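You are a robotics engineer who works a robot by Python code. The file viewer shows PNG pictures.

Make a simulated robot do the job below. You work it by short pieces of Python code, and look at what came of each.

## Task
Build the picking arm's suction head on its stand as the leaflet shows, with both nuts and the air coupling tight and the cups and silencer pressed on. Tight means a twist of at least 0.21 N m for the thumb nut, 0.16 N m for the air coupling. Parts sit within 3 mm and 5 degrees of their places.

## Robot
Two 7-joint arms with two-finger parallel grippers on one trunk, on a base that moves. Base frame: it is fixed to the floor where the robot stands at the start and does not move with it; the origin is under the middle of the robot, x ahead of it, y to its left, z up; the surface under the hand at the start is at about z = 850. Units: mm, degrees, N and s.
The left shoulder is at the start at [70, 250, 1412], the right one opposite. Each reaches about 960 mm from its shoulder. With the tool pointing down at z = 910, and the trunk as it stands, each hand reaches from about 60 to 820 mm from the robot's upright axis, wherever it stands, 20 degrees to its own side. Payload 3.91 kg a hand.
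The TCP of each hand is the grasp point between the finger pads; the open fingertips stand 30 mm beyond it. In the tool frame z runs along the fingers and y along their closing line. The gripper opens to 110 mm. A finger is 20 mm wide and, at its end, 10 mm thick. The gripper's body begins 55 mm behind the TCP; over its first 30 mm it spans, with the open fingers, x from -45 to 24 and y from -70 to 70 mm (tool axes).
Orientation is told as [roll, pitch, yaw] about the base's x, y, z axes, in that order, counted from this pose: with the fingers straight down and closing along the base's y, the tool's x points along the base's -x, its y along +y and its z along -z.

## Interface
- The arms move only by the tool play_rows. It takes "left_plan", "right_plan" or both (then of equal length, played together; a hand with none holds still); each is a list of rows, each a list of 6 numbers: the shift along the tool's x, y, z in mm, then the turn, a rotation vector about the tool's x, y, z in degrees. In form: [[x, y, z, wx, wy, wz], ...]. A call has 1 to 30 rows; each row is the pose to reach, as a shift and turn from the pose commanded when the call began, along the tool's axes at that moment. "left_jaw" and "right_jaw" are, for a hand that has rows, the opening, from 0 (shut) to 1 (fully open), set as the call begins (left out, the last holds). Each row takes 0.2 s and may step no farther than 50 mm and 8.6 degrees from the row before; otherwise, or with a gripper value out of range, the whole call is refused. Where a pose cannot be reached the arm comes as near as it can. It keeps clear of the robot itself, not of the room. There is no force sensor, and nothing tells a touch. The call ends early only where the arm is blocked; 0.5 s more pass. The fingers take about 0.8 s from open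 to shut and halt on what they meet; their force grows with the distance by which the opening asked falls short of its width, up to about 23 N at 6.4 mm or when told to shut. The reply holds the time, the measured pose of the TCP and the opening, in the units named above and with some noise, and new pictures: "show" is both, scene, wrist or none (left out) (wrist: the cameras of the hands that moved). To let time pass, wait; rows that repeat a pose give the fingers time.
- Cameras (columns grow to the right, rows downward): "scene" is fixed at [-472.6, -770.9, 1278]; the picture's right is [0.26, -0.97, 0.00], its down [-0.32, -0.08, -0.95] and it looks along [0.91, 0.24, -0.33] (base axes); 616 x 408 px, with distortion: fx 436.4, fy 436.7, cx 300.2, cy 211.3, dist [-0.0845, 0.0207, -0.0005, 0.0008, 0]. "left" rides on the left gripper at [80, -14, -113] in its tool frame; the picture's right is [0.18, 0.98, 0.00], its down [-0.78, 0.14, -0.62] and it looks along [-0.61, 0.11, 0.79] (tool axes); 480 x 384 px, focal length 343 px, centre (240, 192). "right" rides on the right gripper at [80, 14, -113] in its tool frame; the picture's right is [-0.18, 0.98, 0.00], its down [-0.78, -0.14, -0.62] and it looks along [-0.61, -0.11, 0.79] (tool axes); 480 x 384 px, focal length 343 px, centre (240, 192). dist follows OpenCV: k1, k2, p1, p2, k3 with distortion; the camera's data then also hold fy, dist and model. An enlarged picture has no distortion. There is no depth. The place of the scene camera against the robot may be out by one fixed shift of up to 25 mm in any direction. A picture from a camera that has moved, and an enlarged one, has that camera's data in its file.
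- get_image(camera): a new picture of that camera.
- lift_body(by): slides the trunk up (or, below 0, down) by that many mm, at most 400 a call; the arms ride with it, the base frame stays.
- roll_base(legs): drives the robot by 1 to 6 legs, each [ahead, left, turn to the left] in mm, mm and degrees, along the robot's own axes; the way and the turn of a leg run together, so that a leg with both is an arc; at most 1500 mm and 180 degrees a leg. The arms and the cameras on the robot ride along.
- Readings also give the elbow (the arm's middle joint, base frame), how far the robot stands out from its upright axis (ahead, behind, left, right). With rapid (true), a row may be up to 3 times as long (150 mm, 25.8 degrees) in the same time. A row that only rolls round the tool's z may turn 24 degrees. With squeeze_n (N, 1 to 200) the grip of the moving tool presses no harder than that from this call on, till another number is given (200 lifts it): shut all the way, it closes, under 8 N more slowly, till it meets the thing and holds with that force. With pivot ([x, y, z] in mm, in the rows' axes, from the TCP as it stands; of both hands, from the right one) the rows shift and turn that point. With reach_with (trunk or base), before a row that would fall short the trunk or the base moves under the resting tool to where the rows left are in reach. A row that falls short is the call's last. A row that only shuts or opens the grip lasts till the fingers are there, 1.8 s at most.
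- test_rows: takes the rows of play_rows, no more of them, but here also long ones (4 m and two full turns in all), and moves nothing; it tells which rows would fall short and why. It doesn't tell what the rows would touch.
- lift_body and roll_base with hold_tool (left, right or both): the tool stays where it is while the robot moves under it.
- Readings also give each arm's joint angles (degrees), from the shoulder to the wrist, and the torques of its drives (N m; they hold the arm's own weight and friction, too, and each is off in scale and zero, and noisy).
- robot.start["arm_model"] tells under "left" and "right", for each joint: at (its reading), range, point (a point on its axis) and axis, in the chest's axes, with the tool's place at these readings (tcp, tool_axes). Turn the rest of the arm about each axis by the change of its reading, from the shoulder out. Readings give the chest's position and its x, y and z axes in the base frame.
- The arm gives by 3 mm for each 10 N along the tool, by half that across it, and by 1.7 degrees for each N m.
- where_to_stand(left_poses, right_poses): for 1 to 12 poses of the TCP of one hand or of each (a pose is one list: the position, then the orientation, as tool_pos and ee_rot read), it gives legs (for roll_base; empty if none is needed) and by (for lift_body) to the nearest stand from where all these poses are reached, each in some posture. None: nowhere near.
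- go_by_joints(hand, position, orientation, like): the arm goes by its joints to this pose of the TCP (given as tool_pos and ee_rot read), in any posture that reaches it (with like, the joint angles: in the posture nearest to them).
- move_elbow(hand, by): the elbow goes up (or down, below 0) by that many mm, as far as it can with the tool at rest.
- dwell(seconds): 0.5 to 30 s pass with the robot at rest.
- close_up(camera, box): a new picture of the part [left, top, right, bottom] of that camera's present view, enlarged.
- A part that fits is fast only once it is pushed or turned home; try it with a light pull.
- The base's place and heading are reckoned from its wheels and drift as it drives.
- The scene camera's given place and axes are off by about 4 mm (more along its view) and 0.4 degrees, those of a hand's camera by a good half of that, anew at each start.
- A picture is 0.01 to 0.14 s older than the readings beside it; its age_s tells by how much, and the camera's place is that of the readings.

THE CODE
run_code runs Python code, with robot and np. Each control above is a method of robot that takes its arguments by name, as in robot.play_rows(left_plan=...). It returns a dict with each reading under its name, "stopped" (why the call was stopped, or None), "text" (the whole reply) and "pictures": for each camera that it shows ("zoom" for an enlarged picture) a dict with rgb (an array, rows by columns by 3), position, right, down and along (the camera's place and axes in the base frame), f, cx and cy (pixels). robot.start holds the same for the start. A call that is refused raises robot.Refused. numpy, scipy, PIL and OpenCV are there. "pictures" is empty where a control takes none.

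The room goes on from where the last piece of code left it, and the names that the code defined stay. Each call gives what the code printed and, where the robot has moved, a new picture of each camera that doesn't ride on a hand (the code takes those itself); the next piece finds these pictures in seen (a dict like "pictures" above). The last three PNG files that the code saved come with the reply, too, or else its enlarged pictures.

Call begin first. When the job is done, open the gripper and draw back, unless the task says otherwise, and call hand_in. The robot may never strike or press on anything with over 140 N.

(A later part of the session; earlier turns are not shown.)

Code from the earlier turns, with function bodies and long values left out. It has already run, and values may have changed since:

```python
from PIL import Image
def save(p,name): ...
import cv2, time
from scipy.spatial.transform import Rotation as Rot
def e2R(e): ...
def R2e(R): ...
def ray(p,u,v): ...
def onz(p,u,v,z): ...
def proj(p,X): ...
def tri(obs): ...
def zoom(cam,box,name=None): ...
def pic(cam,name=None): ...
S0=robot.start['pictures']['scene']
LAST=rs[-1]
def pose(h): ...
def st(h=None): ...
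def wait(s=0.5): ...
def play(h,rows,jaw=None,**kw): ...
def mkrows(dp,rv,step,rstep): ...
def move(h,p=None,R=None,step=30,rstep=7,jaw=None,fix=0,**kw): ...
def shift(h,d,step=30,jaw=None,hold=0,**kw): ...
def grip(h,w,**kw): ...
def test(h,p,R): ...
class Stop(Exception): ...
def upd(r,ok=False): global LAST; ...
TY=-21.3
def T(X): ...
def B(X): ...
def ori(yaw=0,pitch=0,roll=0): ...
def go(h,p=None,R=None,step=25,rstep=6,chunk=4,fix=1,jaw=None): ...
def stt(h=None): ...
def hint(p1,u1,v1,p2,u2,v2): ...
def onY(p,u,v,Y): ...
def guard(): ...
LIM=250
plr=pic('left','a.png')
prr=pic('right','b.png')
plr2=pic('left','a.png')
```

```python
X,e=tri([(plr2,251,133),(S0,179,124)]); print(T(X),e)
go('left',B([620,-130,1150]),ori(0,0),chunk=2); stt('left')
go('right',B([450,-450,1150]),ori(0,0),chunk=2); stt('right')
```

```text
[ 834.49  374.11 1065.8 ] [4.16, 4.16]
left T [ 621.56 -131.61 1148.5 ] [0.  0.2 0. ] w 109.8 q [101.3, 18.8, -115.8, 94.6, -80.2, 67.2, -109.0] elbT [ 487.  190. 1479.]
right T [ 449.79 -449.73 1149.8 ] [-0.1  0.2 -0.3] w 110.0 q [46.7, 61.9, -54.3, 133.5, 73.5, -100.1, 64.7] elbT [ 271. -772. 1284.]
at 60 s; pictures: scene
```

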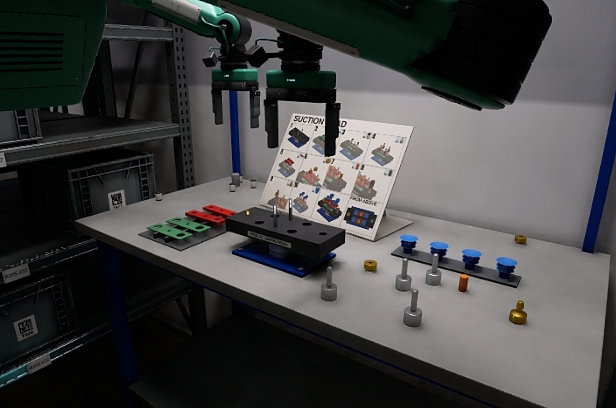

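```python
LIM=260
def guard():
    l=T(LAST['left_elbow']); r=T(LAST['right_elbow'])
    if l[1]>LIM: raise Stop('left elbow near rack %s'%l)
    if r[1]<-880: raise Stop('right elbow near rack %s'%r)
    for e in (l,r):
        if e[2]<1080 and e[0]>300: raise Stop('elbow low %s'%e)
cT,sT=np.cos(np.radians(TY)),np.sin(np.radians(TY))
MB=np.array([[cT,-sT,0],[sT,cT,0],[0,0,1]])   # table->base
def projT(p,X): return proj(p,np.asarray(X,float)@MB.T)
def zoomat(cam,X,rad,name=None,base=None):
    p=base or pic(cam)
    X=np.array(X,float)
    uv=projT(p,X); d=(B(X)-p['position'])@p['along']
    H,W=p['rgb'].shape[:2]
    hh=max(rad*p['f']/d,H/12); hw=hh*W/H
    hh=min(hh,H/2); hw=min(hw,W/2)
    u=np.clip(uv[0],hw,W-hw); v=np.clip(uv[1],hh,H-hh)
    return zoom(cam,[u-hw,v-hh,u+hw,v+hh],name)
def rect(p,c,half,s=8):
    # top view: up = +X_t, left = +Y_t
    hx,hy=(half,half) if np.isscalar(half) else half
    xs=c[0]+hx-(np.arange(int(2*hx*s))+.5)/s; ys=c[1]+hy-(np.arange(int(2*hy*s))+.5)/s
    G=np.stack(np.broadcast_arrays(xs[:,None],ys[None,:],np.full((1,1),float(c[2]))),-1)
    uv=projT(p,G).astype(np.float32)-PO
    return cv2.remap(np.asarray(p['rgb']).astype(np.uint8),uv[...,0],uv[...,1],cv2.INTER_CUBIC)
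PO=0.5
def rectshow(p,c,half,name,s=4,grid=10,gain=1.0):
    hx,hy=(half,half) if np.isscalar(half) else half
    im=np.clip(rect(p,c,half,s)*gain,0,255).astype(np.uint8).copy()
    for x in np.arange(np.ceil((c[0]-hx)/grid)*grid,c[0]+hx,grid):
        r=int(round((c[0]+hx-x)*s)); cv2.line(im,(0,r),(8,r),(255,255,0),1); cv2.putText(im,'%d'%x,(10,r+4),0,0.35,(255,255,0),1)
    for y in np.arange(np.ceil((c[1]-hy)/grid)*grid,c[1]+hy,grid):
        q=int(round((c[1]+hy-y)*s)); cv2.line(im,(q,0),(q,8),(255,255,0),1); cv2.putText(im,'%d'%y,(q-14,20),0,0.35,(255,255,0),1)
    if name: Image.fromarray(im).save(name)
    return im
go('right',B([430,-560,1170]),ori(0,0),chunk=2); stt('right')
go('left',B([540,-310,1060]),ori(0,0),chunk=2); stt('left')
p=pic('left','a.png')
z=zoomat('left',[560,-310,935],90,'b.png')
rectshow(z,[560,-310,935],(70,120),'c.png',grid=20)
print({k:v for k,v in z.items() if k!='rgb'})
```

```text
right T [ 431.56 -559.34 1169.7 ] [ 0.2 -0.2 -0.3] w 110.0 q [41.7, 83.7, -49.1, 133.4, 81.4, -87.6, 48.8] elbT [ 166. -822. 1378.]
left T [ 540.35 -308.71 1061.4 ] [-0.1 -0.1 -0.2] w 109.8 q [92.2, -5.2, -117.4, 85.2, -85.5, 62.6, -91.7] elbT [ 508.   22. 1420.]
{'position': array([ 312.1, -468. , 1174.6]), 'right': array([ 0.2 ,  0.98, -0.  ]), 'down': array([ 0.77, -0.15,  0.62]), 'along': array([ 0.6 , -0.12, -0.79]), 'f': 533.8, 'cx': 248.9, 'cy': 298.6, 'age_s': 0.024}
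at 67 s; pictures: scene, a.png, b.png, c.png
```

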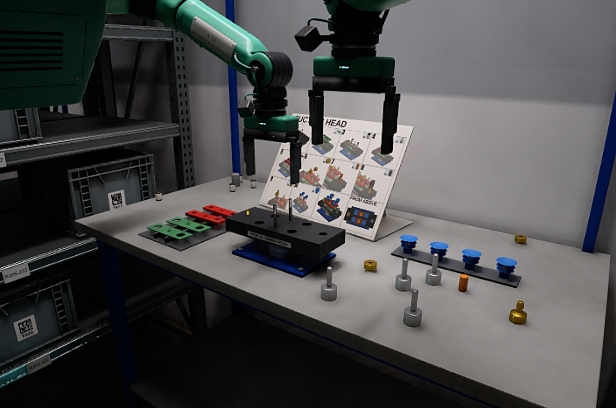

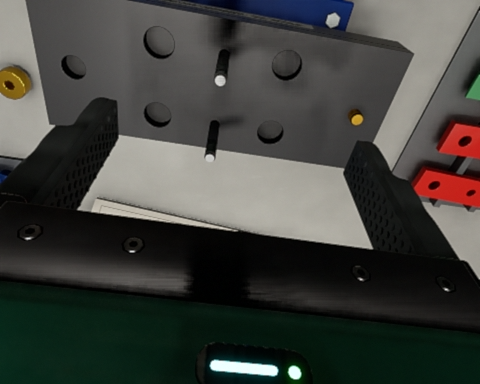

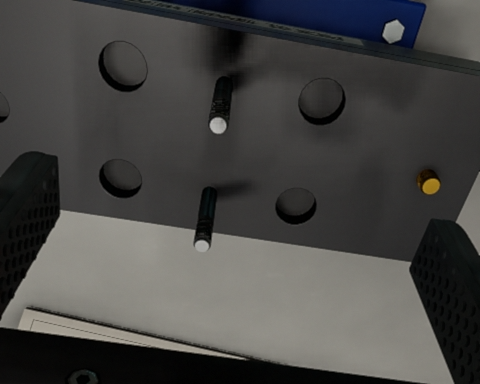

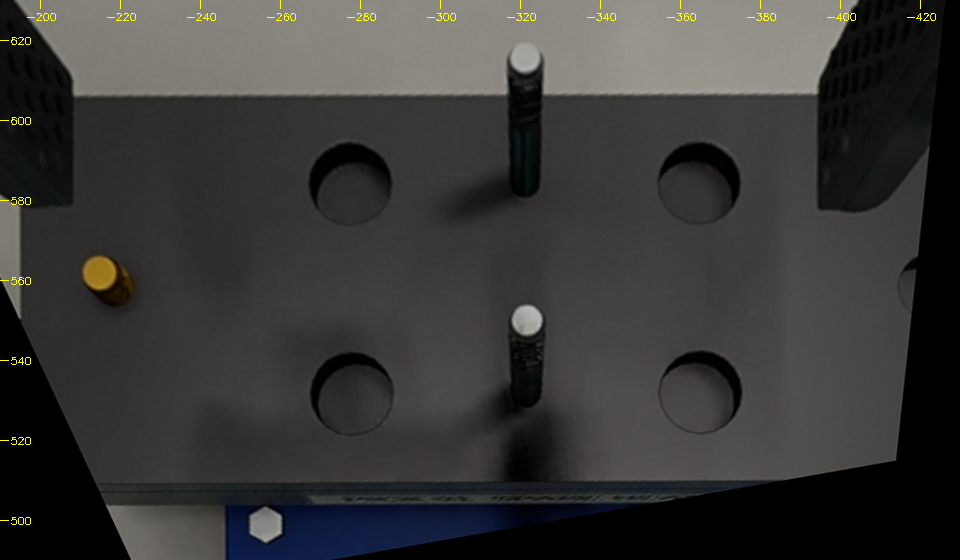

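```python
FE=dict(h_fl=(531.5,-278,935,10.3),h_fr=(531.5,-365,935,10.3),h_bl=(584,-277.5,935,10.3),h_br=(584,-364.5,935,10.3),h_n=(558,-423,935,7.5),s_f=(532,-321.3,985,3.3),s_b=(584,-321,985,3.3),nip=(558,-219,945,4))
def mosaic(ims,name,cols=4):
    h=max(i.shape[0] for i in ims); w=max(i.shape[1] for i in ims)
    rows=(len(ims)+cols-1)//cols
    M=np.zeros((rows*h,min(cols,len(ims))*w,3),np.uint8)
    for k,i in enumerate(ims): M[k//cols*h:k//cols*h+i.shape[0],k%cols*w:k%cols*w+i.shape[1]]=i
    Image.fromarray(M).save(name)
base=pic('left'); ims=[]
for k,f in FE.items():
    z=zoomat('left',f[:3],f[3]+6,base=base)
    ims.append(rectshow(z,f[:3],15,None,s=10,grid=5,gain=1.6))
mosaic(ims,'a.png')
```

```text
at 67 s; pictures: a.png
```

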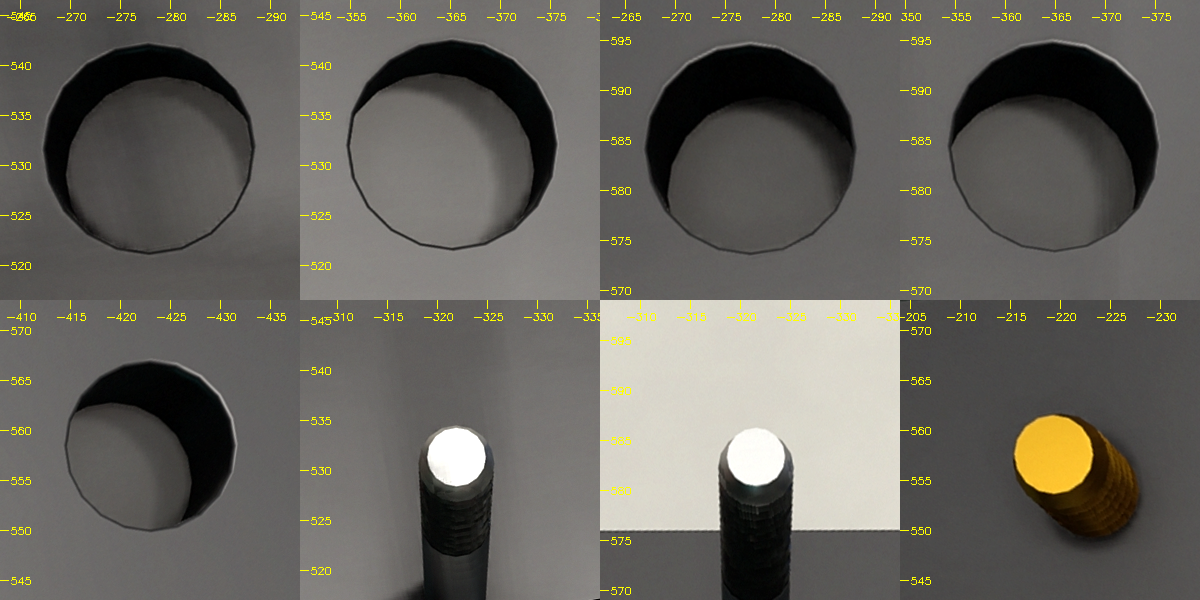

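```python
from scipy.optimize import least_squares
from scipy import ndimage as ndi
def fitcirc(p,c,r,sign=1,search=5,s=12,rtol=0.12,chan=None,arc=None,dbg=None):
    c=np.array(c,float); half=r*(1+rtol)+search+2
    im=rect(p,c,half,s); n=im.shape[0]
    g=(im.astype(float).mean(2) if chan is None else chan(im.astype(float)))
    valid=im.sum(2)>0
    g=ndi.gaussian_filter(np.sqrt(np.maximum(g,0)+10),1.0)
    gy,gx=np.gradient(g)
    th=np.linspace(0,2*np.pi,96,endpoint=False) if arc is None else np.radians(np.linspace(arc[0],arc[1],96))
    # th measured from +X_t towards +Y_t ; image dir = (-cos,-sin) in (row,col)
    dr,dc=-np.cos(th),-np.sin(th)
    gys,gxs=ndi.gaussian_filter(gy,2),ndi.gaussian_filter(gx,2)
    best=(-1e9,)
    o=np.arange(-search*s,search*s+1,3); OR,OC=np.meshgrid(o,o,indexing='ij'); m=half*s-.5
    for rr in r*np.linspace(1-rtol,1+rtol,max(3,int(2*rtol*r/0.25)+1)):
        R_=np.clip(np.round(m+OR[...,None]+rr*s*dr[::2]).astype(int),0,n-1); C_=np.clip(np.round(m+OC[...,None]+rr*s*dc[::2]).astype(int),0,n-1)
        v=sign*(gys[R_,C_]*dr[::2]+gxs[R_,C_]*dc[::2]); sc=(np.sign(v)*np.sqrt(np.abs(v))).mean(-1)
        k=np.unravel_index(sc.argmax(),sc.shape)
        if sc[k]>best[0]: best=(sc[k],m+OR[k],m+OC[k],rr*s)
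    _,r0,c0,rp=best
    for w in (0.7,0.45):
        t=np.arange(-w*s,w*s+.1,0.25)
        RR=r0+(rp+t)*dr[:,None]; CC=c0+(rp+t)*dc[:,None]
        v=sign*(ndi.map_coordinates(gy,[RR,CC],order=1)*dr[:,None]+ndi.map_coordinates(gx,[RR,CC],order=1)*dc[:,None])
        k=v.argmax(1); i=np.arange(len(th)); ok=(v[i,k]>0.03)&(k>0)&(k<len(t)-1)
        pr_,pc_=RR[i,k][ok],CC[i,k][ok]
        if ok.sum()<12: return None
        f=lambda x:np.hypot(pr_-x[0],pc_-x[1])-x[2]
        x=least_squares(f,[r0,c0,rp],loss='cauchy',f_scale=0.1*s).x; r0,c0,rp=x
    res=np.abs(f(x))/s
    out=dict(c=np.array([c[0]+half-(r0+.5)/s,c[1]+half-(c0+.5)/s,c[2]]),r=rp/s,q=float((res<0.2).sum()/len(th)))
    if dbg is not None:
        d=np.clip(im*1.3,0,255).astype(np.uint8).copy()
        for a_,b_ in zip(pr_,pc_): cv2.circle(d,(int(round(b_)),int(round(a_))),1,(255,0,0),-1)
        cv2.drawMarker(d,(int(round(c0)),int(round(r0))),(0,255,0),0,10,1)
        dbg.append(cv2.resize(d,(240,240),interpolation=cv2.INTER_AREA))
    return out
FE=dict(h_fl=[531.7,-277.8,935,10.4,1],h_fr=[532,-365,935,10.4,1],h_bl=[584,-277.5,935,10.4,1],h_br=[584.3,-364.7,935,10.4,1],h_n=[558.3,-423,935,8.4,1],s_f=[531.3,-321.8,985,2.9,-1],s_b=[583.3,-321.5,985,2.9,-1],nip=[557.6,-219.2,945,3.9,-1])
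OBS=[]
def inview(p,X,m=12):
    u,v=projT(p,X); return m<u<480-m and m<v<200
def survey(h,feats=None,dbg=None,search=4,store=OBS):
    wait(0.5); base=pic(h); tp,tR=pose(h); out={}
    for k in (feats or FE):
        f=FE[k]
        if not inview(base,f[:3]): continue
        z=zoomat(h,f[:3],f[3]+search+3,base=base)
        o=fitcirc(z,f[:3],f[3],f[4],search=search,dbg=dbg)
        if o is None or o['q']<0.7: continue
        out[k]=o
        cam={kk:np.array(z[kk],float) for kk in ('position','right','down','along')}
        d=B(o['c'])-cam['position']; xy=np.array([d@cam['right'],d@cam['down']])/(d@cam['along'])
        store.append(dict(h=h,k=k,xy=xy,cam=cam,tp=tp,tR=tR,t=LAST['time'],r=o['r'],c=o['c']))
    return out
dbg=[]; o=survey('left',dbg=dbg); mosaic(dbg,'a.png')
for k,v in o.items(): print(k,v)
```

```text
h_fl {'c': array([ 531.51, -277.85,  935.  ]), 'r': np.float64(10.460234669784073), 'q': 1.0}
h_fr {'c': array([ 531.92, -365.1 ,  935.  ]), 'r': np.float64(10.425499474608635), 'q': 1.0}
h_bl {'c': array([ 583.94, -277.48,  935.  ]), 'r': np.float64(10.434241365854298), 'q': 1.0}
h_br {'c': array([ 584.21, -364.76,  935.  ]), 'r': np.float64(10.396418458175704), 'q': 1.0}
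h_n {'c': array([ 558.29, -422.9 ,  935.  ]), 'r': np.float64(8.448443962515752), 'q': 0.9791666666666666}
s_f {'c': array([ 531.25, -321.88,  985.  ]), 'r': np.float64(2.893190742155165), 'q': 1.0}
s_b {'c': array([ 583.26, -321.54,  985.  ]), 'r': np.float64(2.88762011766749), 'q': 1.0}
nip {'c': array([ 557.51, -219.3 ,  945.  ]), 'r': np.float64(3.908281271863773), 'q': 1.0}
at 67 s; pictures: scene, a.png
```

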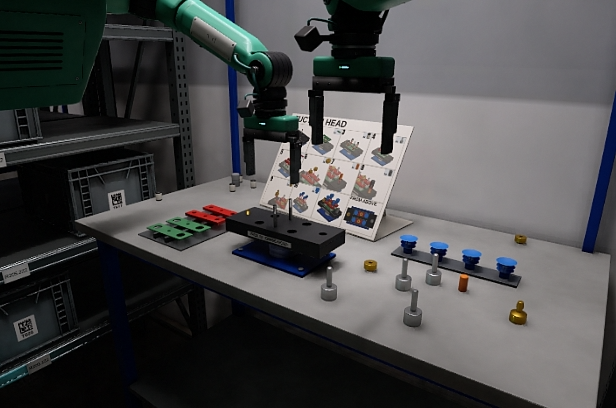

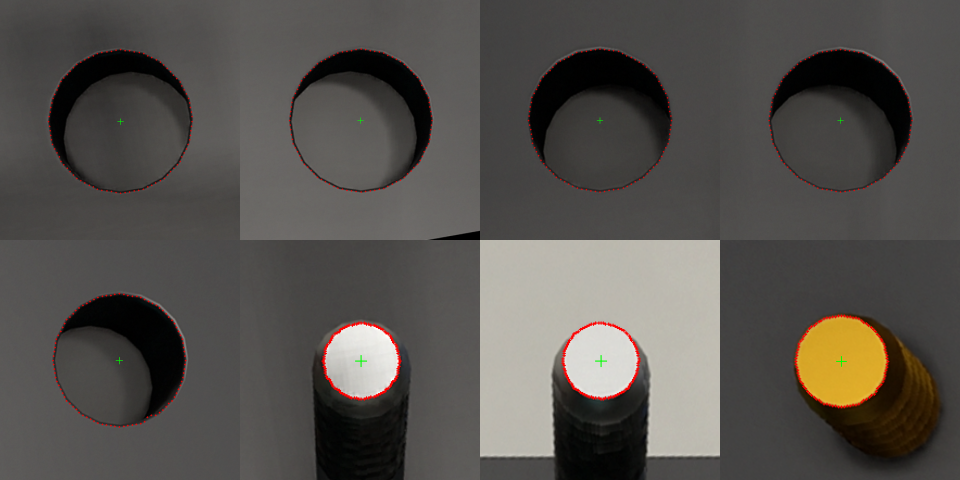

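```python
C0=np.array([558,-321.])
def viewpose(yaw,z,back,side=0,pitch=0):
    c,s=np.cos(np.radians(yaw)),np.sin(np.radians(yaw))
    xy=C0-back*np.array([c,s])+side*np.array([-s,c])
    return B([xy[0],xy[1],z]),ori(yaw,pitch)
t0=time.time()
for a in [(0,1035,5,10),(0,1130,60,20),(-35,1045,15,10),(-60,1080,30,10),(0,1060,-20,0,15),(45,1040,15,10),(90,1050,20,10),(90,1120,60,10),(135,1050,15,10),(175,1050,15,10)]:
    go('left',*viewpose(*a),chunk=4,fix=0); o=survey('left')
    print(a,T(LAST['left_elbow']).round(),{k:tuple(v['c'][:2].round(1).tolist()) for k,v in o.items()})
print(time.time()-t0)
```

```text
(0, 1035, 5, 10) [ 503.   15. 1398.] {'h_fl': (531.1, -278.7), 'h_fr': (531.7, -365.8), 'h_bl': (583.4, -278.3), 'h_br': (583.8, -365.3), 'h_n': (558.1, -423.3), 's_f': (531.2, -322.7), 's_b': (582.7, -322.3), 'nip': (556.9, -220.3)}
(0, 1130, 60, 20) [ 507.   40. 1470.] {'h_fl': (530.2, -278.4), 'h_fr': (530.8, -366.3), 'h_bl': (582.9, -277.9), 'h_br': (583.4, -365.8), 'h_n': (557.5, -424.5), 's_f': (530.1, -322.7), 's_b': (582.6, -322.2), 'nip': (556.3, -219.5)}
(-35, 1045, 15, 10) [ 507.   31. 1402.] {'h_fl': (531.8, -278.0), 'h_fr': (532.4, -364.8), 'h_bl': (584.2, -277.5), 'h_br': (584.7, -364.5), 's_f': (531.4, -321.3), 's_b': (583.4, -321.0), 'nip': (557.6, -219.7)}
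(-60, 1080, 30, 10) [ 509.   46. 1424.] {'h_fl': (532.6, -276.0), 'h_fr': (533.3, -363.3), 'h_bl': (585.3, -275.6), 'h_br': (585.9, -363.1), 'h_n': (560.1, -421.3), 's_f': (532.4, -319.5), 's_b': (584.8, -319.2)}
(0, 1060, -20, 0, 15) [ 502.    6. 1385.] {'h_fl': (529.5, -279.2), 'h_fr': (530.0, -366.7), 'h_bl': (582.0, -278.8), 'h_br': (582.4, -366.4), 'h_n': (556.5, -424.7), 's_f': (529.7, -323.3), 's_b': (582.3, -323.1), 'nip': (555.5, -220.4)}
(45, 1040, 15, 10) [ 500.   -7. 1423.] {'h_fl': (530.8, -282.3), 'h_fr': (531.7, -369.3), 'h_bl': (582.8, -281.9), 'h_br': (583.6, -368.7), 's_b': (582.7, -326.2)}
(90, 1050, 20, 10) [ 500.  -14. 1419.] {'h_fl': (535.8, -281.9), 'h_fr': (536.6, -369.1), 'h_bl': (588.1, -281.6), 'h_br': (588.9, -368.7), 's_f': (536.6, -326.1), 's_b': (588.6, -325.8)}
(90, 1120, 60, 10) [ 493.  -40. 1449.] {'h_fr': (535.7, -371.1), 'h_bl': (587.4, -283.1), 'h_br': (588.3, -370.7)}
(135, 1050, 15, 10) [ 498.  -18. 1416.] {'h_fr': (537.6, -368.1)}
(175, 1050, 15, 10) [ 502.  -19. 1425.] {'h_bl': (590.3, -279.0)}
45.75059390068054
at 93 s; pictures: scene, 241_zoom.png, 242_zoom.png, 243_zoom.png
```

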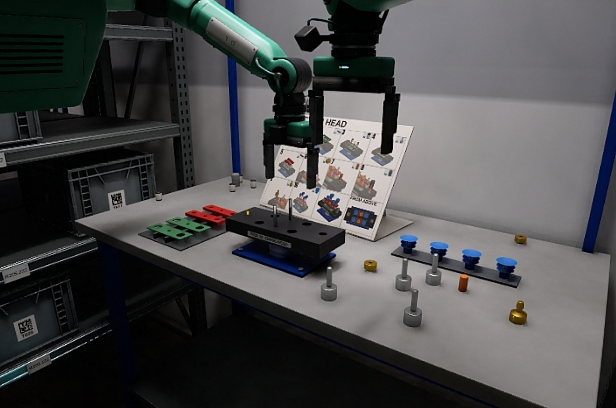

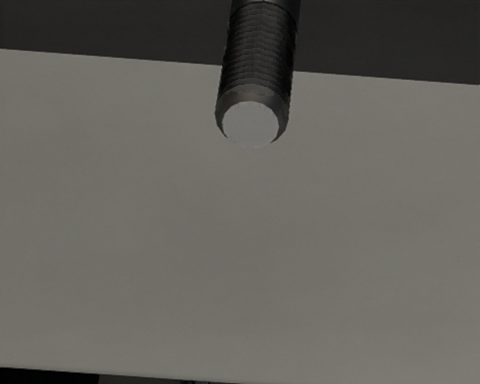

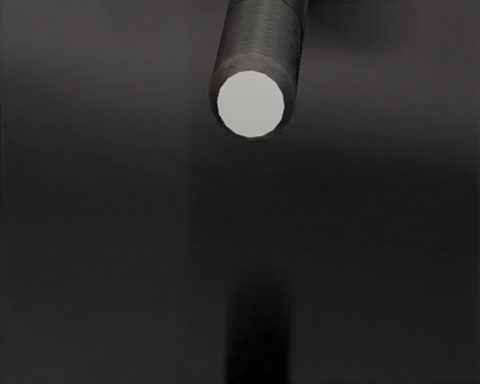

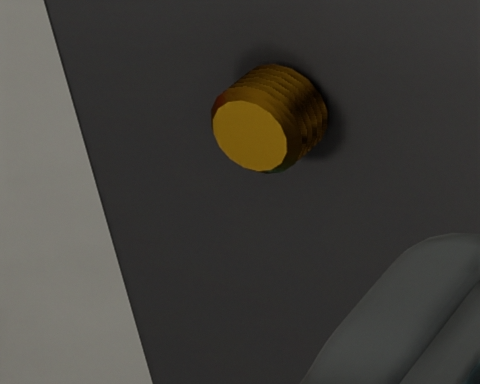

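```python
CAL={'left':np.zeros(6),'right':np.zeros(6),'scene':np.zeros(6)}
def applycal(cam,x):
    Rc=np.array([cam['right'],cam['down'],cam['along']],float).T
    Rc=Rot.from_matrix(Rc).as_matrix()
    return np.array(cam['position'],float)+Rc@x[:3], Rc@Rot.from_rotvec(x[3:6],degrees=True).as_matrix()
def fixcam(p,h):
    q=dict(p); raw=p.get('raw') or {k:np.array(p[k],float) for k in ('position','right','down','along')}
    q['raw']=raw; q['h']=h
    o,Rc=applycal(raw,CAL[h]); q['position']=o; q['right'],q['down'],q['along']=Rc.T
    return q
def zoom(cam,box,name=None):
    p=fixcam(robot.close_up(camera=cam,box=[float(b) for b in box])['pictures']['zoom'],cam)
    if name: save(p,name)
    return p
def pic(cam,name=None):
    p=fixcam(robot.get_image(camera=cam)['pictures'][cam],cam)
    if name: save(p,name)
    return p
def survey(h,feats=None,dbg=None,search=4,store=OBS,w=0.5):
    if w: wait(w)
    base=pic(h); out={}
    tp,tR=pose(h) if h!='scene' else (None,None)
    for k in (feats or FE):
        f=FE[k]
        if h!='scene' and not inview(base,f[:3]): continue
        z=zoomat(h,f[:3],f[3]+search+3,base=base)
        o=fitcirc(z,f[:3],f[3],f[4],search=search,dbg=dbg)
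        if o is None or o['q']<0.7: continue
        out[k]=o
        d=B(o['c'])-z['position']; xy=np.array([d@z['right'],d@z['down']])/(d@z['along'])
        if store is not None: store.append(dict(h=h,k=k,xy=xy,cam=z['raw'],tp=tp,tR=tR,t=LAST['time'],r=o['r'],c=o['c']))
    return out
def BA(obs,hands,show=True):
    ks=sorted({o['k'] for o in obs}); nh=len(hands)
    x0=np.concatenate([CAL[h] for h in hands]+[FE[k][:3] for k in ks])
    def f(x):
        r=[]
        for o in obs:
            c=x[6*hands.index(o['h']):][:6] if o['h'] in hands else CAL[o['h']]
            po,Rc=applycal(o['cam'],c)
            d=Rc.T@(B(x[6*nh+3*ks.index(o['k']):][:3])-po)
            r+=list(d[:2]-o['xy']*d[2])
        for i in range(nh): r+=list(x[6*i:6*i+3]/3*0.2)+list(x[6*i+3:6*i+6]/0.3*0.2)
        return np.array(r)
    s=least_squares(f,x0,loss='soft_l1',f_scale=0.3); x=s.x
    r=f(x)[:2*len(obs)].reshape(-1,2)
    if show:
        for t in sorted({(o['t'],o['h']) for o in obs}):
            i=[j for j,o in enumerate(obs) if (o['t'],o['h'])==t]
            print(t,len(i),'mean',r[i].mean(0),'sd',r[i].std(0))
    return {h:x[6*i:6*i+6] for i,h in enumerate(hands)},{k:x[6*nh+3*i:6*nh+3*i+3] for i,k in enumerate(ks)}
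c,f=BA(OBS,['left']); print(c); print(f)
```

```text
(67.0, 'left') 8 mean [-0.81 -0.26] sd [0.08 0.1 ]
(68.4, 'left') 8 mean [-0.36  0.35] sd [0.29 0.13]
(70.3, 'left') 8 mean [-0.05  0.07] sd [0.08 0.11]
(73.4, 'left') 7 mean [ 0.68 -0.3 ] sd [0.1  0.08]
(75.3, 'left') 7 mean [ 0.02 -0.16] sd [0.1  0.05]
(79.6, 'left') 8 mean [0.17 0.02] sd [0.16 0.19]
(82.6, 'left') 5 mean [-0.71  1.32] sd [0.13 0.18]
(85.7, 'left') 6 mean [ 1.39 -0.2 ] sd [0.08 0.2 ]
(87.3, 'left') 3 mean [0.2  0.45] sd [0.11 0.08]
(90.5, 'left') 1 mean [ 0.37 -0.01] sd [0. 0.]
(93.1, 'left') 1 mean [-0.05  0.05] sd [0. 0.]
{'left': array([  0.35,  10.95, -17.04,  -0.03,   0.3 ,  -1.26])}
{'h_bl': array([ 587.3 , -275.85,  943.37]), 'h_br': array([ 589.92, -367.29,  943.6 ]), 'h_fl': array([ 532.2 , -277.49,  944.09]), 'h_fr': array([ 535.09, -368.83,  943.53]), 'h_n': array([ 563.88, -428.53,  944.67]), 'nip': array([ 557.53, -216.2 ,  955.28]), 's_b': array([ 588.39, -321.44,  994.95]), 's_f': array([ 533.57, -323.04,  995.07])}
at 93 s; pictures: none, as the robot has not moved
```

```python
def BA(obs,hands,show=True,sp=0.5,sr=0.08,so=0.06):
    ks=sorted({o['k'] for o in obs}); nh=len(hands); vs=sorted({(o['t'],o['h']) for o in obs}); nk=len(ks)
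    x0=np.concatenate([CAL[h] for h in hands]+[FE[k][:3] for k in ks]+[np.zeros(6*len(vs))])
    iv=np.array([vs.index((o['t'],o['h'])) for o in obs]); ik=np.array([ks.index(o['k']) for o in obs]); XY=np.array([o['xy'] for o in obs])
    cams=[obs[list(iv).index(i)]['cam'] for i in range(len(vs))]
    P0=np.array([c['position'] for c in cams]); RC0=Rot.from_matrix(np.array([np.array([c['right'],c['down'],c['along']]).T for c in cams])).as_matrix()
    def parts(x):
        C=np.array([x[6*hands.index(h):][:6] if h in hands else CAL[h] for t,h in vs]); N=x[6*nh+3*nk:].reshape(-1,6)
        P=P0+np.einsum('nij,nj->ni',RC0,C[:,:3])+N[:,:3]@MB.T
        RC=Rot.from_rotvec(N[:,3:]@MB.T,degrees=True).as_matrix()@RC0@Rot.from_rotvec(C[:,3:],degrees=True).as_matrix()
        X=x[6*nh:6*nh+3*nk].reshape(-1,3)@MB.T
        d=np.einsum('nji,nj->ni',RC[iv],X[ik]-P[iv])
        return d[:,:2]-XY*d[:,2:],N
    def f(x):
        r,N=parts(x); H=x[:6*nh].reshape(-1,6)
        return np.concatenate([r.ravel()/so,(N/([sp]*3+[sr]*3)).ravel(),(H/([2.0]*3+[0.22]*3)).ravel()])
    s=least_squares(f,x0,loss='soft_l1',f_scale=2.5); x=s.x; r,N=parts(x)
    if show:
        for i,v in enumerate(vs): print(v,(iv==i).sum(),N[i],'rms',np.sqrt((r[iv==i]**2).mean()).round(3))
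        sd=np.sqrt(np.diag(np.linalg.inv(s.jac.T@s.jac))); print('sd',sd[:6*nh+3])
    return {h:x[6*i:6*i+6] for i,h in enumerate(hands)},{k:x[6*nh+3*i:6*nh+3*i+3] for i,k in enumerate(ks)}
def setfe(c,f):
    CAL.update(c)
    for k in f: FE[k][:3]=list(f[k])
c,f=BA(OBS,['left'],show=False); print(c); print(f); setfe(c,f)
for k in FE: FE[k][3]*=1.03
for a in [(175,1050,15,10),(175,1070,-10,40,10),(120,1050,15,10),(90,1060,20,50),(90,1060,20,-40),(45,1050,20,0),(0,1080,30,60),(0,1080,30,-40),(0,1060,70,10,-20),(0,1060,-30,10,25),(0,1060,18,10)]:
    go('left',*viewpose(*a),chunk=4,fix=0); o=survey('left')
    print(a,T(LAST['left_elbow']).round(),len(o),np.mean([v['c']-FE[k][:3] for k,v in o.items()],0))
c,f=BA(OBS,['left']); print(c); print(f); pic('left','a.png');
```

```text
{'left': array([ 1.66,  3.57, -3.26, -0.05, -0.3 , -0.29])}
{'h_bl': array([ 587.46, -277.21,  933.52]), 'h_br': array([ 588.33, -366.86,  933.43]), 'h_fl': array([ 533.7 , -277.72,  933.4 ]), 'h_fr': array([ 534.56, -367.36,  933.31]), 'h_n': array([ 561.99, -426.91,  933.36]), 'nip': array([ 559.98, -217.76,  943.8 ]), 's_b': array([ 587.89, -322.06,  983.4 ]), 's_f': array([ 534.03, -322.52,  983.47])}
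(175, 1050, 15, 10) [ 501.  -14. 1425.] 8 [-1.5   1.49  0.  ]
(175, 1070, -10, 40, 10) [ 494.  -29. 1439.] 8 [0.13 1.19 0.  ]
(120, 1050, 15, 10) [ 503.   -7. 1402.] 6 [-1.08  0.89  0.  ]
(90, 1060, 20, 50) [ 499.   -4. 1414.] 5 [0.34 0.96 0.  ]
(90, 1060, 20, -40) [ 502.   -8. 1393.] 6 [ 0.71 -1.    0.  ]
(45, 1050, 20, 0) [ 505.    5. 1397.] 6 [ 0.64 -1.    0.  ]
(0, 1080, 30, 60) [ 510.   75. 1429.] 7 [0.56 1.21 0.  ]
(0, 1080, 30, -40) [ 499.  -16. 1409.] 8 [0.97 1.25 0.  ]
(0, 1060, 70, 10, -20) [ 500.   -7. 1441.] 8 [-2.19  0.39  0.  ]
(0, 1060, -30, 10, 25) [ 498.    3. 1351.] 8 [2.35 1.09 0.  ]
(0, 1060, 18, 10) [ 508.   31. 1410.] 8 [-0.33 -0.39  0.  ]
(67.0, 'left') 8 [-0.39 -1.07 -0.16 -0.02  0.02  0.09] rms 0.012
(68.4, 'left') 8 [-0.28 -0.44 -0.39 -0.03 -0.1  -0.02] rms 0.041
(70.3, 'left') 8 [ 0.29  0.27 -0.47  0.05 -0.01 -0.02] rms 0.007
(73.4, 'left') 7 [-0.39  0.78  0.14  0.04  0.07  0.03] rms 0.01
(75.3, 'left') 7 [ 0.05  0.62 -0.46 -0.04  0.07 -0.02] rms 0.018
(79.6, 'left') 8 [ 2.69  0.09 -0.31  0.02 -0.15  0.04] rms 0.061
(82.6, 'left') 5 [ 0.93  0.39  0.38  0.02 -0.08 -0.09] rms 0.012
(85.7, 'left') 6 [-0.76 -0.23 -0.23 -0.01  0.07 -0.01] rms 0.007
(87.3, 'left') 3 [-0.48  0.62  0.12  0.05  0.08 -0.05] rms 0.019
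(90.5, 'left') 1 [ 0.16  0.07 -0.05  0.01 -0.02 -0.  ] rms 0.002
(93.1, 'left') 1 [ 0.06  0.58  0.1   0.06 -0.   -0.02] rms 0.005
(94.1, 'left') 8 [ 0.72 -0.68 -0.62 -0.06 -0.11  0.04] rms 0.012
(96.1, 'left') 8 [-0.62 -0.82  0.97  0.    0.07  0.02] rms 0.012
(100.0, 'left') 6 [ 0.98 -0.11 -0.27 -0.05 -0.06  0.05] rms 0.013
(103.0, 'left') 5 [-0.05  0.04 -0.43 -0.05  0.04 -0.02] rms 0.011
(104.7, 'left') 6 [-0.26  0.89  0.21  0.04  0.02  0.02] rms 0.012
(107.8, 'left') 6 [-0.74  0.8   0.56  0.03 -0.01  0.  ] rms 0.016
(110.8, 'left') 7 [-0.55 -0.51  0.94 -0.03  0.03 -0.09] rms 0.01
(112.6, 'left') 8 [-0.54 -1.12 -0.35 -0.01  0.06  0.02] rms 0.012
(114.3, 'left') 8 [ 0.63 -0.28 -0.27  0.02  0.01 -0.02] rms 0.015
(117.2, 'left') 8 [-0.23 -0.87  1.16 -0.02  0.    0.09] rms 0.012
(119.0, 'left') 8 [ 0.48  0.67 -0.   -0.02  0.02 -0.04] rms 0.014
sd [0.23 0.58 1.04 0.03 0.07 0.09 0.21 0.23 0.95]
{'left': array([ 2.14,  1.13,  0.22,  0.05, -0.4 , -0.15])}
{'h_bl': array([ 587.64, -276.96,  928.49]), 'h_br': array([ 588.21, -366.75,  928.46]), 'h_fl': array([ 533.76, -277.3 ,  928.46]), 'h_fr': array([ 534.34, -367.09,  928.44]), 'h_n': array([ 561.63, -426.8 ,  928.48]), 'nip': array([ 560.33, -217.27,  938.73]), 's_b': array([ 587.9 , -321.86,  978.61]), 's_f': array([ 534.03, -322.18,  978.64])}
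at 119 s; pictures: scene, a.png
```

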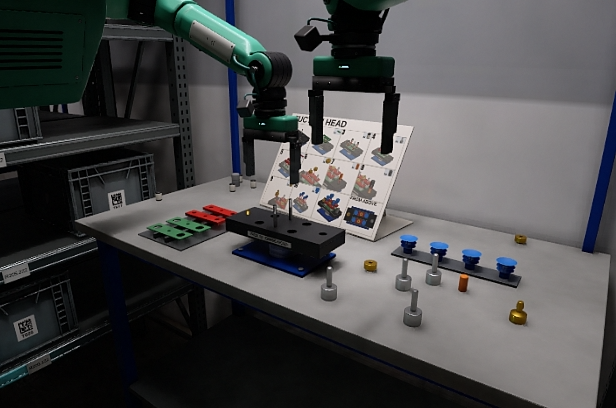

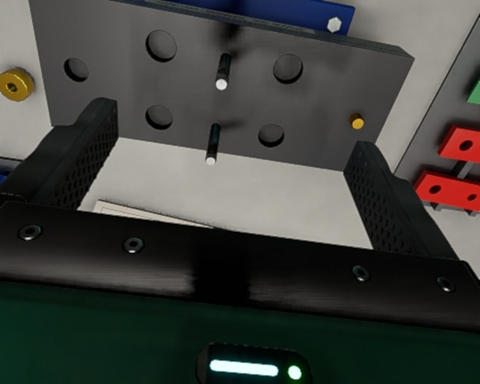

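```python
setfe(c,f)
NOM=dict(h_fl=[-27,45,0,10.75,1],h_fr=[-27,-45,0,10.75,1],h_bl=[27,45,0,10.75,1],h_br=[27,-45,0,10.75,1],h_n=[0,-105,0,8.7,1],s_f=[-27,0,50.25,2.98,-1],s_b=[27,0,50.25,2.98,-1],nip=[0,105,10.3,4.02,-1])
STD=np.array([560.97,-322.03,928.5,0.37])
def S2T(X):
    a=np.radians(STD[3]); M=np.array([[np.cos(a),-np.sin(a),0],[np.sin(a),np.cos(a),0],[0,0,1]])
    return np.asarray(X,float)@M.T+STD[:3]
def T2S(X):
    a=np.radians(STD[3]); M=np.array([[np.cos(a),-np.sin(a),0],[np.sin(a),np.cos(a),0],[0,0,1]])
    return (np.asarray(X,float)-STD[:3])@M
def setstand():
    for k,v in NOM.items(): FE[k]=list(S2T(v[:3]))+list(v[3:])
print({k:T2S(f[k]) for k in f}); setstand()
ACTIVE=list(NOM)
def camR(p): return np.array([p['right'],p['down'],p['along']],float).T
def locate(h,feats=None,w=0,search=3.5,verbose=True,dbg=None):
    """pose correction of camera h against the stand. returns dict with fix() for pictures and true tool pose"""
    obs=[]; survey(h,feats or ACTIVE,store=obs,w=w,search=search,dbg=dbg)
    if len(obs)<1: raise Stop('no features')
    P0,RC0=applycal(obs[0]['cam'],CAL[h])
    X=np.array([B(FE[o['k']][:3]) for o in obs]); XY=np.array([o['xy'] for o in obs])
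    def res(x):
        d=(X-P0-x[:3])@(Rot.from_rotvec(x[3:],degrees=True).as_matrix()@RC0); return d[:,:2]-XY*d[:,2:]
    pr=[1.5]*3+[0.12]*3 if h!='scene' else [10]*3+[0.4]*3
    s=least_squares(lambda x:np.r_[res(x).ravel()/(0.04 if h!='scene' else 0.15),x/pr],np.zeros(6),loss='soft_l1',f_scale=2)
    x=s.x; dR=Rot.from_rotvec(x[3:],degrees=True).as_matrix(); e=np.linalg.norm(res(x),axis=1)
    def fix(p):
        q=dict(p); q['position']=p['position']+x[:3]; q['right'],q['down'],q['along']=(dR@camR(p)).T; return q
    L=dict(fix=fix,x=x,n=len(obs),err=e,keys=[o['k'] for o in obs],P=P0+x[:3],RC=dR@RC0)
    if h!='scene':
        L['R']=L['RC']@HE[h][1].T; L['p']=L['P']-L['R']@HE[h][0]; L['pT']=T(L['p'])
        if verbose: print('loc',h,L['keys'],'maxerr %.2f'%e.max(),'toolS',T2S(L['pT']),'rot',R2e(L['R'])-[0,0,TY+STD[3]],'true-read',L['pT']-T(pose(h)[0]))
    return L
def handeye(h):
    P=[];Q=[]
    for o in OBS:
        if o['h']!=h: continue
        po,Rc=applycal(o['cam'],CAL[h]); P.append(o['tR'].T@(po-o['tp'])); Q.append(o['tR'].T@Rc)
    print(np.mean(P,0),np.std(P,0))
    return np.mean(P,0),Rot.from_matrix(np.array(Q)).mean().as_matrix()
HE={'left':handeye('left')}
L0=locate('left')
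for d in [(0,0,0),(0,0,-10),(0.3,0,0),(0.3,0,0),(0,0.3,0),(0,0.3,0),(-0.6,-0.6,0),(0,0,-10),(0,0,20),(2,0,0),(-2,0,0)]:
    r0=T(pose('left')[0])
    shift('left',B(d),step=5,hold=1); L=locate('left',verbose=False)
    print(d,'true',L['pT']-L0['pT'],'read',T(pose('left')[0])-r0,'rot',Rot.from_matrix(L['R']@L0['R'].T).as_rotvec(degrees=True),L['n']); L0=L
```

```text
{'h_bl': array([26.96, 44.9 , -0.01]), 'h_br': array([ 26.95, -44.9 ,  -0.04]), 'h_fl': array([-26.92,  44.91,  -0.04]), 'h_fr': array([-26.92, -44.88,  -0.06]), 'h_n': array([  -0.01, -104.77,   -0.02]), 'nip': array([  0.03, 104.76,  10.23]), 's_b': array([26.93, -0.  , 50.11]), 's_f': array([-26.94,   0.02,  50.14])}
[  79.36  -12.3  -114.56] [1.32 0.76 0.99]
loc left ['h_fl', 'h_fr', 'h_bl', 'h_br', 'h_n', 's_f', 's_b', 'nip'] maxerr 0.02 toolS [-22.07  12.16 132.32] rot [-0.54  0.18 -0.39] true-read [0.38 0.41 1.22]
(0, 0, 0) true [ 0.06  0.01 -0.13] read [ 0.09  0.04 -0.1 ] rot [ 0.02  0.04 -0.01] 8
(0, 0, -10) true [ -0.31  -0.31 -10.49] read [-0.15  0.37 -9.2 ] rot [ 0.24 -0.45  0.  ] 8
(0.3, 0, 0) true [-0.   -0.09  0.08] read [ 0.04 -0.09  0.1 ] rot [-0.02  0.01 -0.01] 8
(0.3, 0, 0) true [0.06 0.   0.03] read [0. 0. 0.] rot [-0. -0.  0.] 8
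(0, 0.3, 0) true [-0.05  0.52 -0.02] read [0.   0.54 0.  ] rot [-0.  0. -0.] 8
(0, 0.3, 0) true [-0.54  0.41  0.01] read [-0.91 -0.14 -0.7 ] rot [ 0.01 -0.01  0.  ] 8
(-0.6, -0.6, 0) true [-0.76 -0.   -0.02] read [0.1  0.57 0.4 ] rot [0.   0.01 0.01] 8
(0, 0, -10) true [ 0.45 -0.89 -9.89] read [  0.78   0.2  -10.5 ] rot [-0.    0.02 -0.  ] 8
(0, 0, 20) true [ 0.64 -0.12 18.93] read [-0.22 -1.37 19.4 ] rot [-0.01 -0.01 -0.01] 8
(2, 0, 0) true [2.37 0.52 0.29] read [ 2.36  0.28 -0.1 ] rot [ 0.    0.01 -0.  ] 8
(-2, 0, 0) true [-1.8  -0.27 -0.  ] read [-1.51  1.13 -0.4 ] rot [ 0.   -0.02 -0.  ] 8
at 127 s; pictures: scene, 482_zoom.png, 483_zoom.png, 484_zoom.png
```

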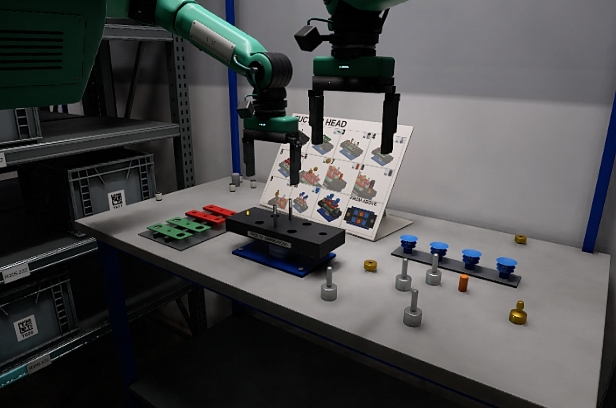

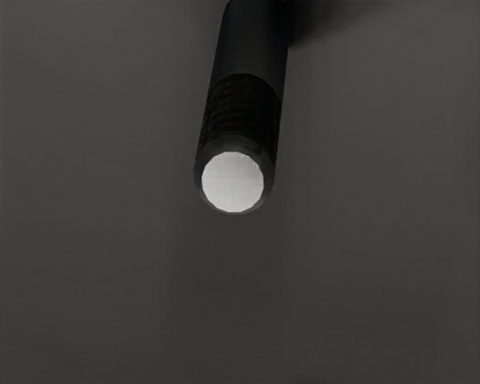

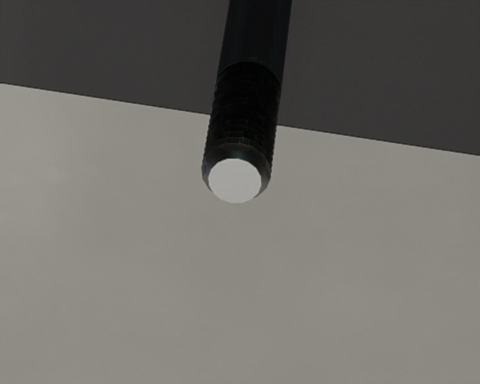

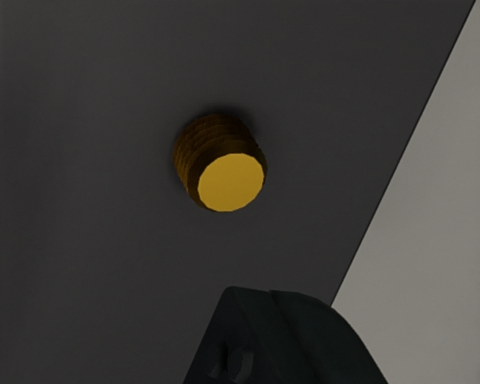

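```python
seenv=set()
for o in OBS:
    if o['t'] in seenv: continue
    seenv.add(o['t']); Rc=camR(o['cam'])
    print(o['t'],o['tR'].T@(o['cam']['position']-o['tp']),Rot.from_matrix(o['tR'].T@Rc).as_rotvec(degrees=True))
for i in range(4):
    r=wait(0.5); p=pic('left'); tp,tR=pose('left')
    print(tp,p['raw']['position'],tR.T@(p['raw']['position']-tp))
r=play('left',[[0]*6],show='wrist'); tp,tR=pose('left'); p=r['pictures']['left']; print(tR.T@(p['position']-tp))
```

```text
67.0 [  79.32  -14.43 -113.31] [-31.57 -26.43  76.69]
68.4 [  80.07  -14.36 -114.22] [-31.69 -26.35  76.46]
70.3 [  81.3   -14.47 -114.74] [-31.46 -26.52  76.76]
73.4 [  78.13  -14.3  -113.45] [-31.6  -26.36  76.61]
75.3 [  78.68  -15.95 -113.84] [-31.63 -26.25  76.61]
79.6 [  83.65  -13.41 -113.55] [-31.51 -26.31  76.58]
82.6 [  81.88  -14.12 -112.88] [-31.61 -26.4   76.52]
85.7 [  80.35  -15.45 -114.57] [-31.45 -26.33  76.64]
87.3 [  81.72  -14.86 -114.14] [-31.5  -26.42  76.54]
90.5 [  81.37  -14.06 -113.94] [-31.6  -26.39  76.82]
93.1 [  79.39  -14.35 -111.34] [-31.48 -26.35  76.56]
94.1 [  78.95  -14.74 -114.55] [-31.45 -26.55  76.68]
96.1 [  79.73  -15.63 -112.87] [-31.66 -26.28  76.68]
100.0 [  79.    -14.55 -115.69] [-31.62 -26.33  76.71]
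103.0 [  79.39  -14.51 -114.19] [-31.47 -26.47  76.58]
104.7 [  81.57  -15.26 -113.98] [-31.46 -26.39  76.66]
107.8 [  80.42  -15.61 -112.69] [-31.55 -26.42  76.56]
110.8 [  79.1   -14.94 -114.7 ] [-31.52 -26.25  76.41]
112.6 [  79.47  -13.35 -114.83] [-31.51 -26.5   76.71]
114.3 [  78.91  -14.67 -116.01] [-31.63 -26.22  76.52]
117.2 [  79.27  -13.14 -112.2 ] [-31.56 -26.31  76.72]
119.0 [  80.02  -14.91 -114.6 ] [-31.62 -26.41  76.49]
[ 390.1 -483.5 1058.6] [ 309.4 -469.6 1171.8] [  80.21  -16.9  -113.14]
[ 390.1 -483.5 1058.6] [ 309.4 -469.6 1171.8] [  80.21  -16.9  -113.14]
[ 390.1 -483.5 1058.5] [ 309.4 -469.6 1171.8] [  80.21  -16.9  -113.24]
[ 390.1 -483.5 1058.5] [ 309.4 -469.6 1171.8] [  80.21  -16.9  -113.24]
[  80.21  -16.9  -113.24]
at 129 s; pictures: scene
```

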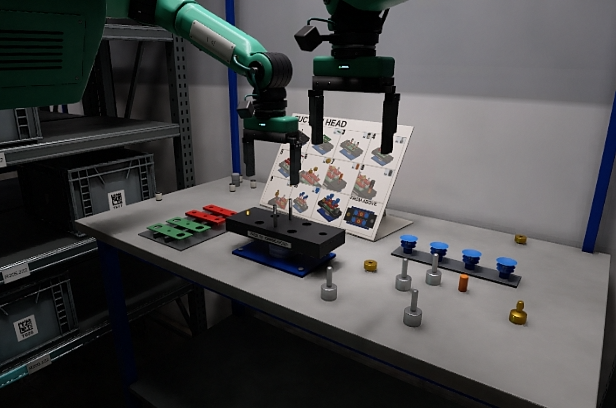

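```python
go('left',B([540,-250,1080]),ori(0,0),fix=0)
go('right',B([650,-560,1200]),ori(0,0),chunk=2,fix=0); stt('right')
r=upd(robot.roll_base(legs=[[0,-80,0]])); stt(); print(T(LAST['robot x, y, heading'][:2]),LAST['robot x, y, heading'])
go('left',B([540,-310,1060]),ori(0,0),fix=0)
L=locate('left',search=7)
```

```text
right T [ 650.32 -558.84 1201.2 ] [0.2 0.4 0.3] w 110.0 q [60.2, 54.3, -51.1, 95.3, 74.1, -104.9, 33.3] elbT [ 337. -740. 1302.]
left T [ 539.13 -331.72 1081.2 ] [ 0.2  0.1 -0.1] w 109.8 q [93.7, 3.5, -115.6, 94.4, -88.1, 64.4, -90.9] elbT [ 510.    6. 1431.]
right T [ 649.71 -639.58 1199.3 ] [-0.1  0.1  0.2] w 110.0 q [60.2, 54.3, -51.2, 95.6, 73.7, -104.7, 33.6] elbT [ 337. -819. 1304.]
[  38.2  -252.15] [-56.0, -248.8, -21.0]
loc left ['h_fl', 'h_fr', 'h_bl', 'h_br', 'h_n', 's_f', 's_b', 'nip'] maxerr 0.03 toolS [-19.81  12.01 132.25] rot [ 0.12  0.1  -0.38] true-read [0.47 1.45 0.95]
at 136 s; pictures: scene, 509_zoom.png, 510_zoom.png, 511_zoom.png
```

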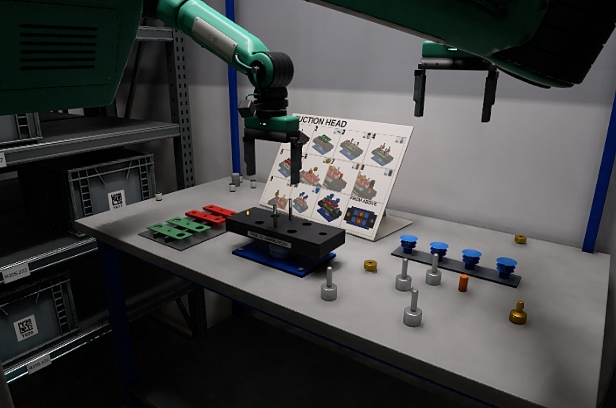

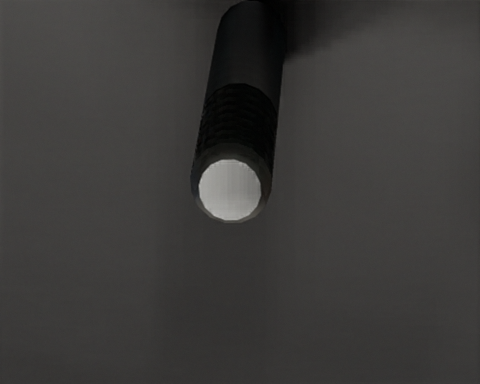

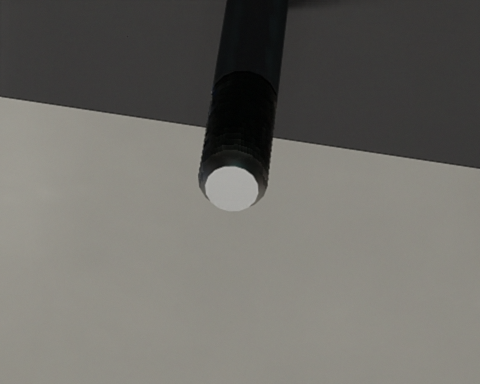

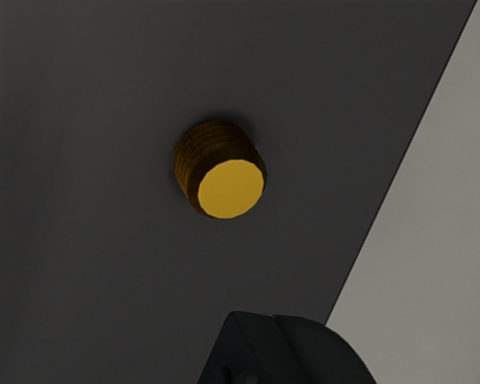

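```python
go('left',B([540,-200,1060]),ori(45,0),fix=0)
go('left',B([540,-70,1020]),ori(90,0),chunk=2,fix=0); stt('left')
pa=pic('left','a.png')
za=zoomat('left',[540,-20,868],110)
rectshow(za,[545,-15,868],(125,100),'b.png',s=4,grid=20)
zs=zoom('scene',[135,195,245,268],'c.png')
```

```text
left T [ 540.69  -68.15 1019.2 ] [ 0.   0.3 90. ] w 109.8 q [92.1, 36.9, -125.9, 109.6, -101.3, 56.7, -14.9] elbT [ 439.  226. 1416.]
at 143 s; pictures: scene, a.png, b.png, c.png
```

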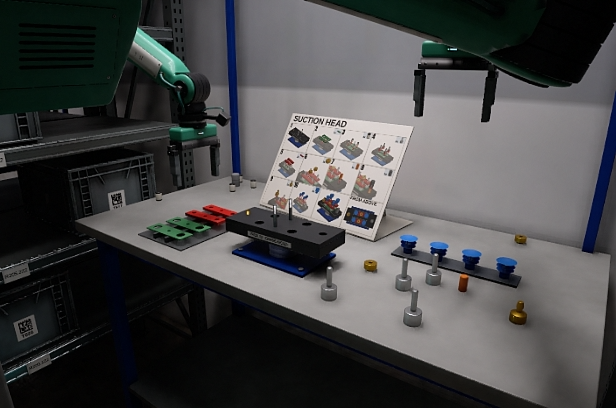

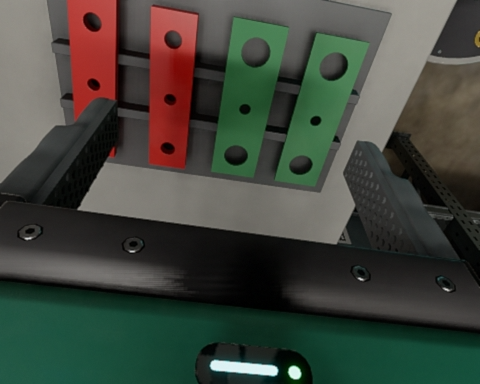

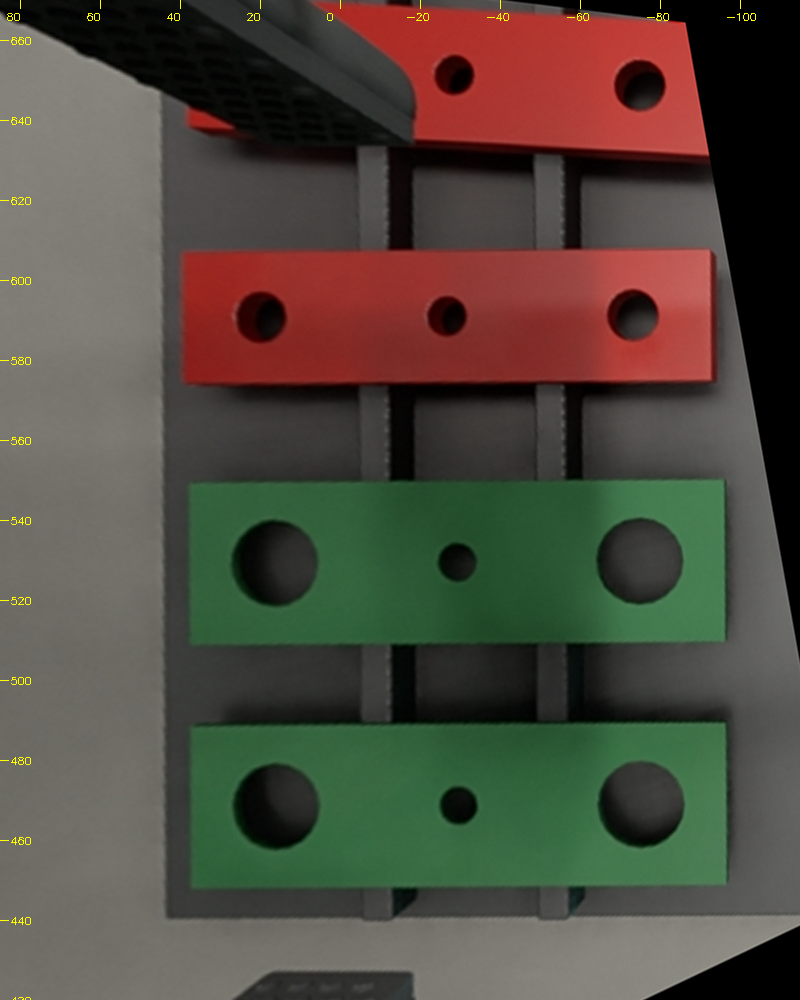

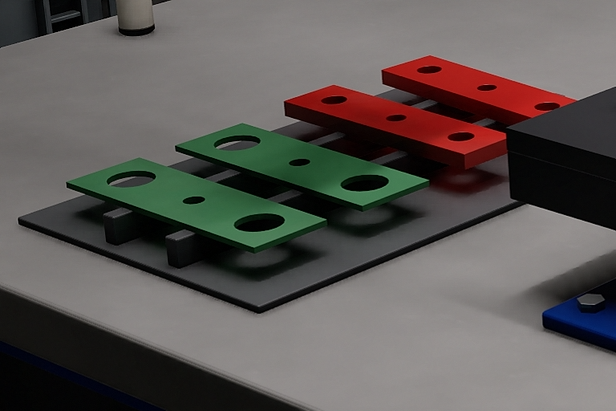

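```python
def best(p,h):
    """average the camera's own place with the one from the tool reading"""
    tp,tR=pose(h); q=dict(p); q['position']=0.5*(p['position']+tp+tR@HE[h][0]); return q
def rayT(p,X):
    o=T(p['position']); d=np.array(X,float)-o; return o,d/np.linalg.norm(d)
def plate(h,c,yaw,radii,fx=None,dbg=None,search=3.5,chan=None):
    base=pic(h); out=[]
    fx=fx or (lambda p:best(p,h))
    u=np.array([-np.sin(np.radians(yaw)),np.cos(np.radians(yaw)),0])
    for s_,r_ in zip((-45,0,45),radii):
        X=np.array(c,float)+s_*u
        if not inview(base,X,5): continue
        z=fx(zoomat(h,X,r_+search+3,base=base)); o=fitcirc(z,X,r_,1,search=search,dbg=dbg,chan=chan,rtol=0.08)
        if o and o['q']>0.5: out.append((s_,o,rayT(z,o['c'])))
    def f(x):
        u=np.array([-np.sin(np.radians(x[3])),np.cos(np.radians(x[3])),0])
        return np.concatenate([np.cross(x[:3]+s_*u-o,d) for s_,_,(o,d) in out]+[[(x[2]-c[2])*0.002]])
    s=least_squares(f,list(c)+[yaw]); 
    k=(out[0][2][0][2]-s.x[2])/(out[0][2][0][2]-c[2])
    print('plate',s.x,'n',[o[0] for o in out],'res %.2f'%np.abs(s.fun).max(),'r',np.array([o[1]['r']*k for o in out]),'q',np.array([o[1]['q'] for o in out]))
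    return s.x
GR=lambda im:np.clip((im[...,1]-im[...,0])*3,0,255)
RD=lambda im:np.clip((im[...,0]-im[...,1]),0,255)
dbg=[]
G2=plate('left',[529,-30,871.5],0,(10.5,4.6,10.5),dbg=dbg)
G1=plate('left',[469,-30,871.5],0,(10.5,4.6,10.5),dbg=dbg)
R1=plate('left',[590,-30,876],0,(6.1,4.6,6.1),dbg=dbg)
mosaic(dbg,'a.png',3)
zs=zoom('scene',[400,45,510,125],'b.png')
zs=zoom('scene',[140,105,250,185],'c.png')
```

```text
plate [529.54 -30.91 871.35   0.35] n [-45, 0, 45] res 0.01 r [10.75  4.78 10.73] q [1. 1. 1.]
plate [469.58 -31.26 871.43   0.36] n [-45, 0, 45] res 0.02 r [10.75  4.77 10.72] q [1. 1. 1.]
plate [589.49 -30.63 876.46   0.32] n [-45, 0, 45] res 0.01 r [6.38 4.95 6.29] q [0.91 0.98 1.  ]
at 143 s; pictures: a.png, b.png, c.png
```

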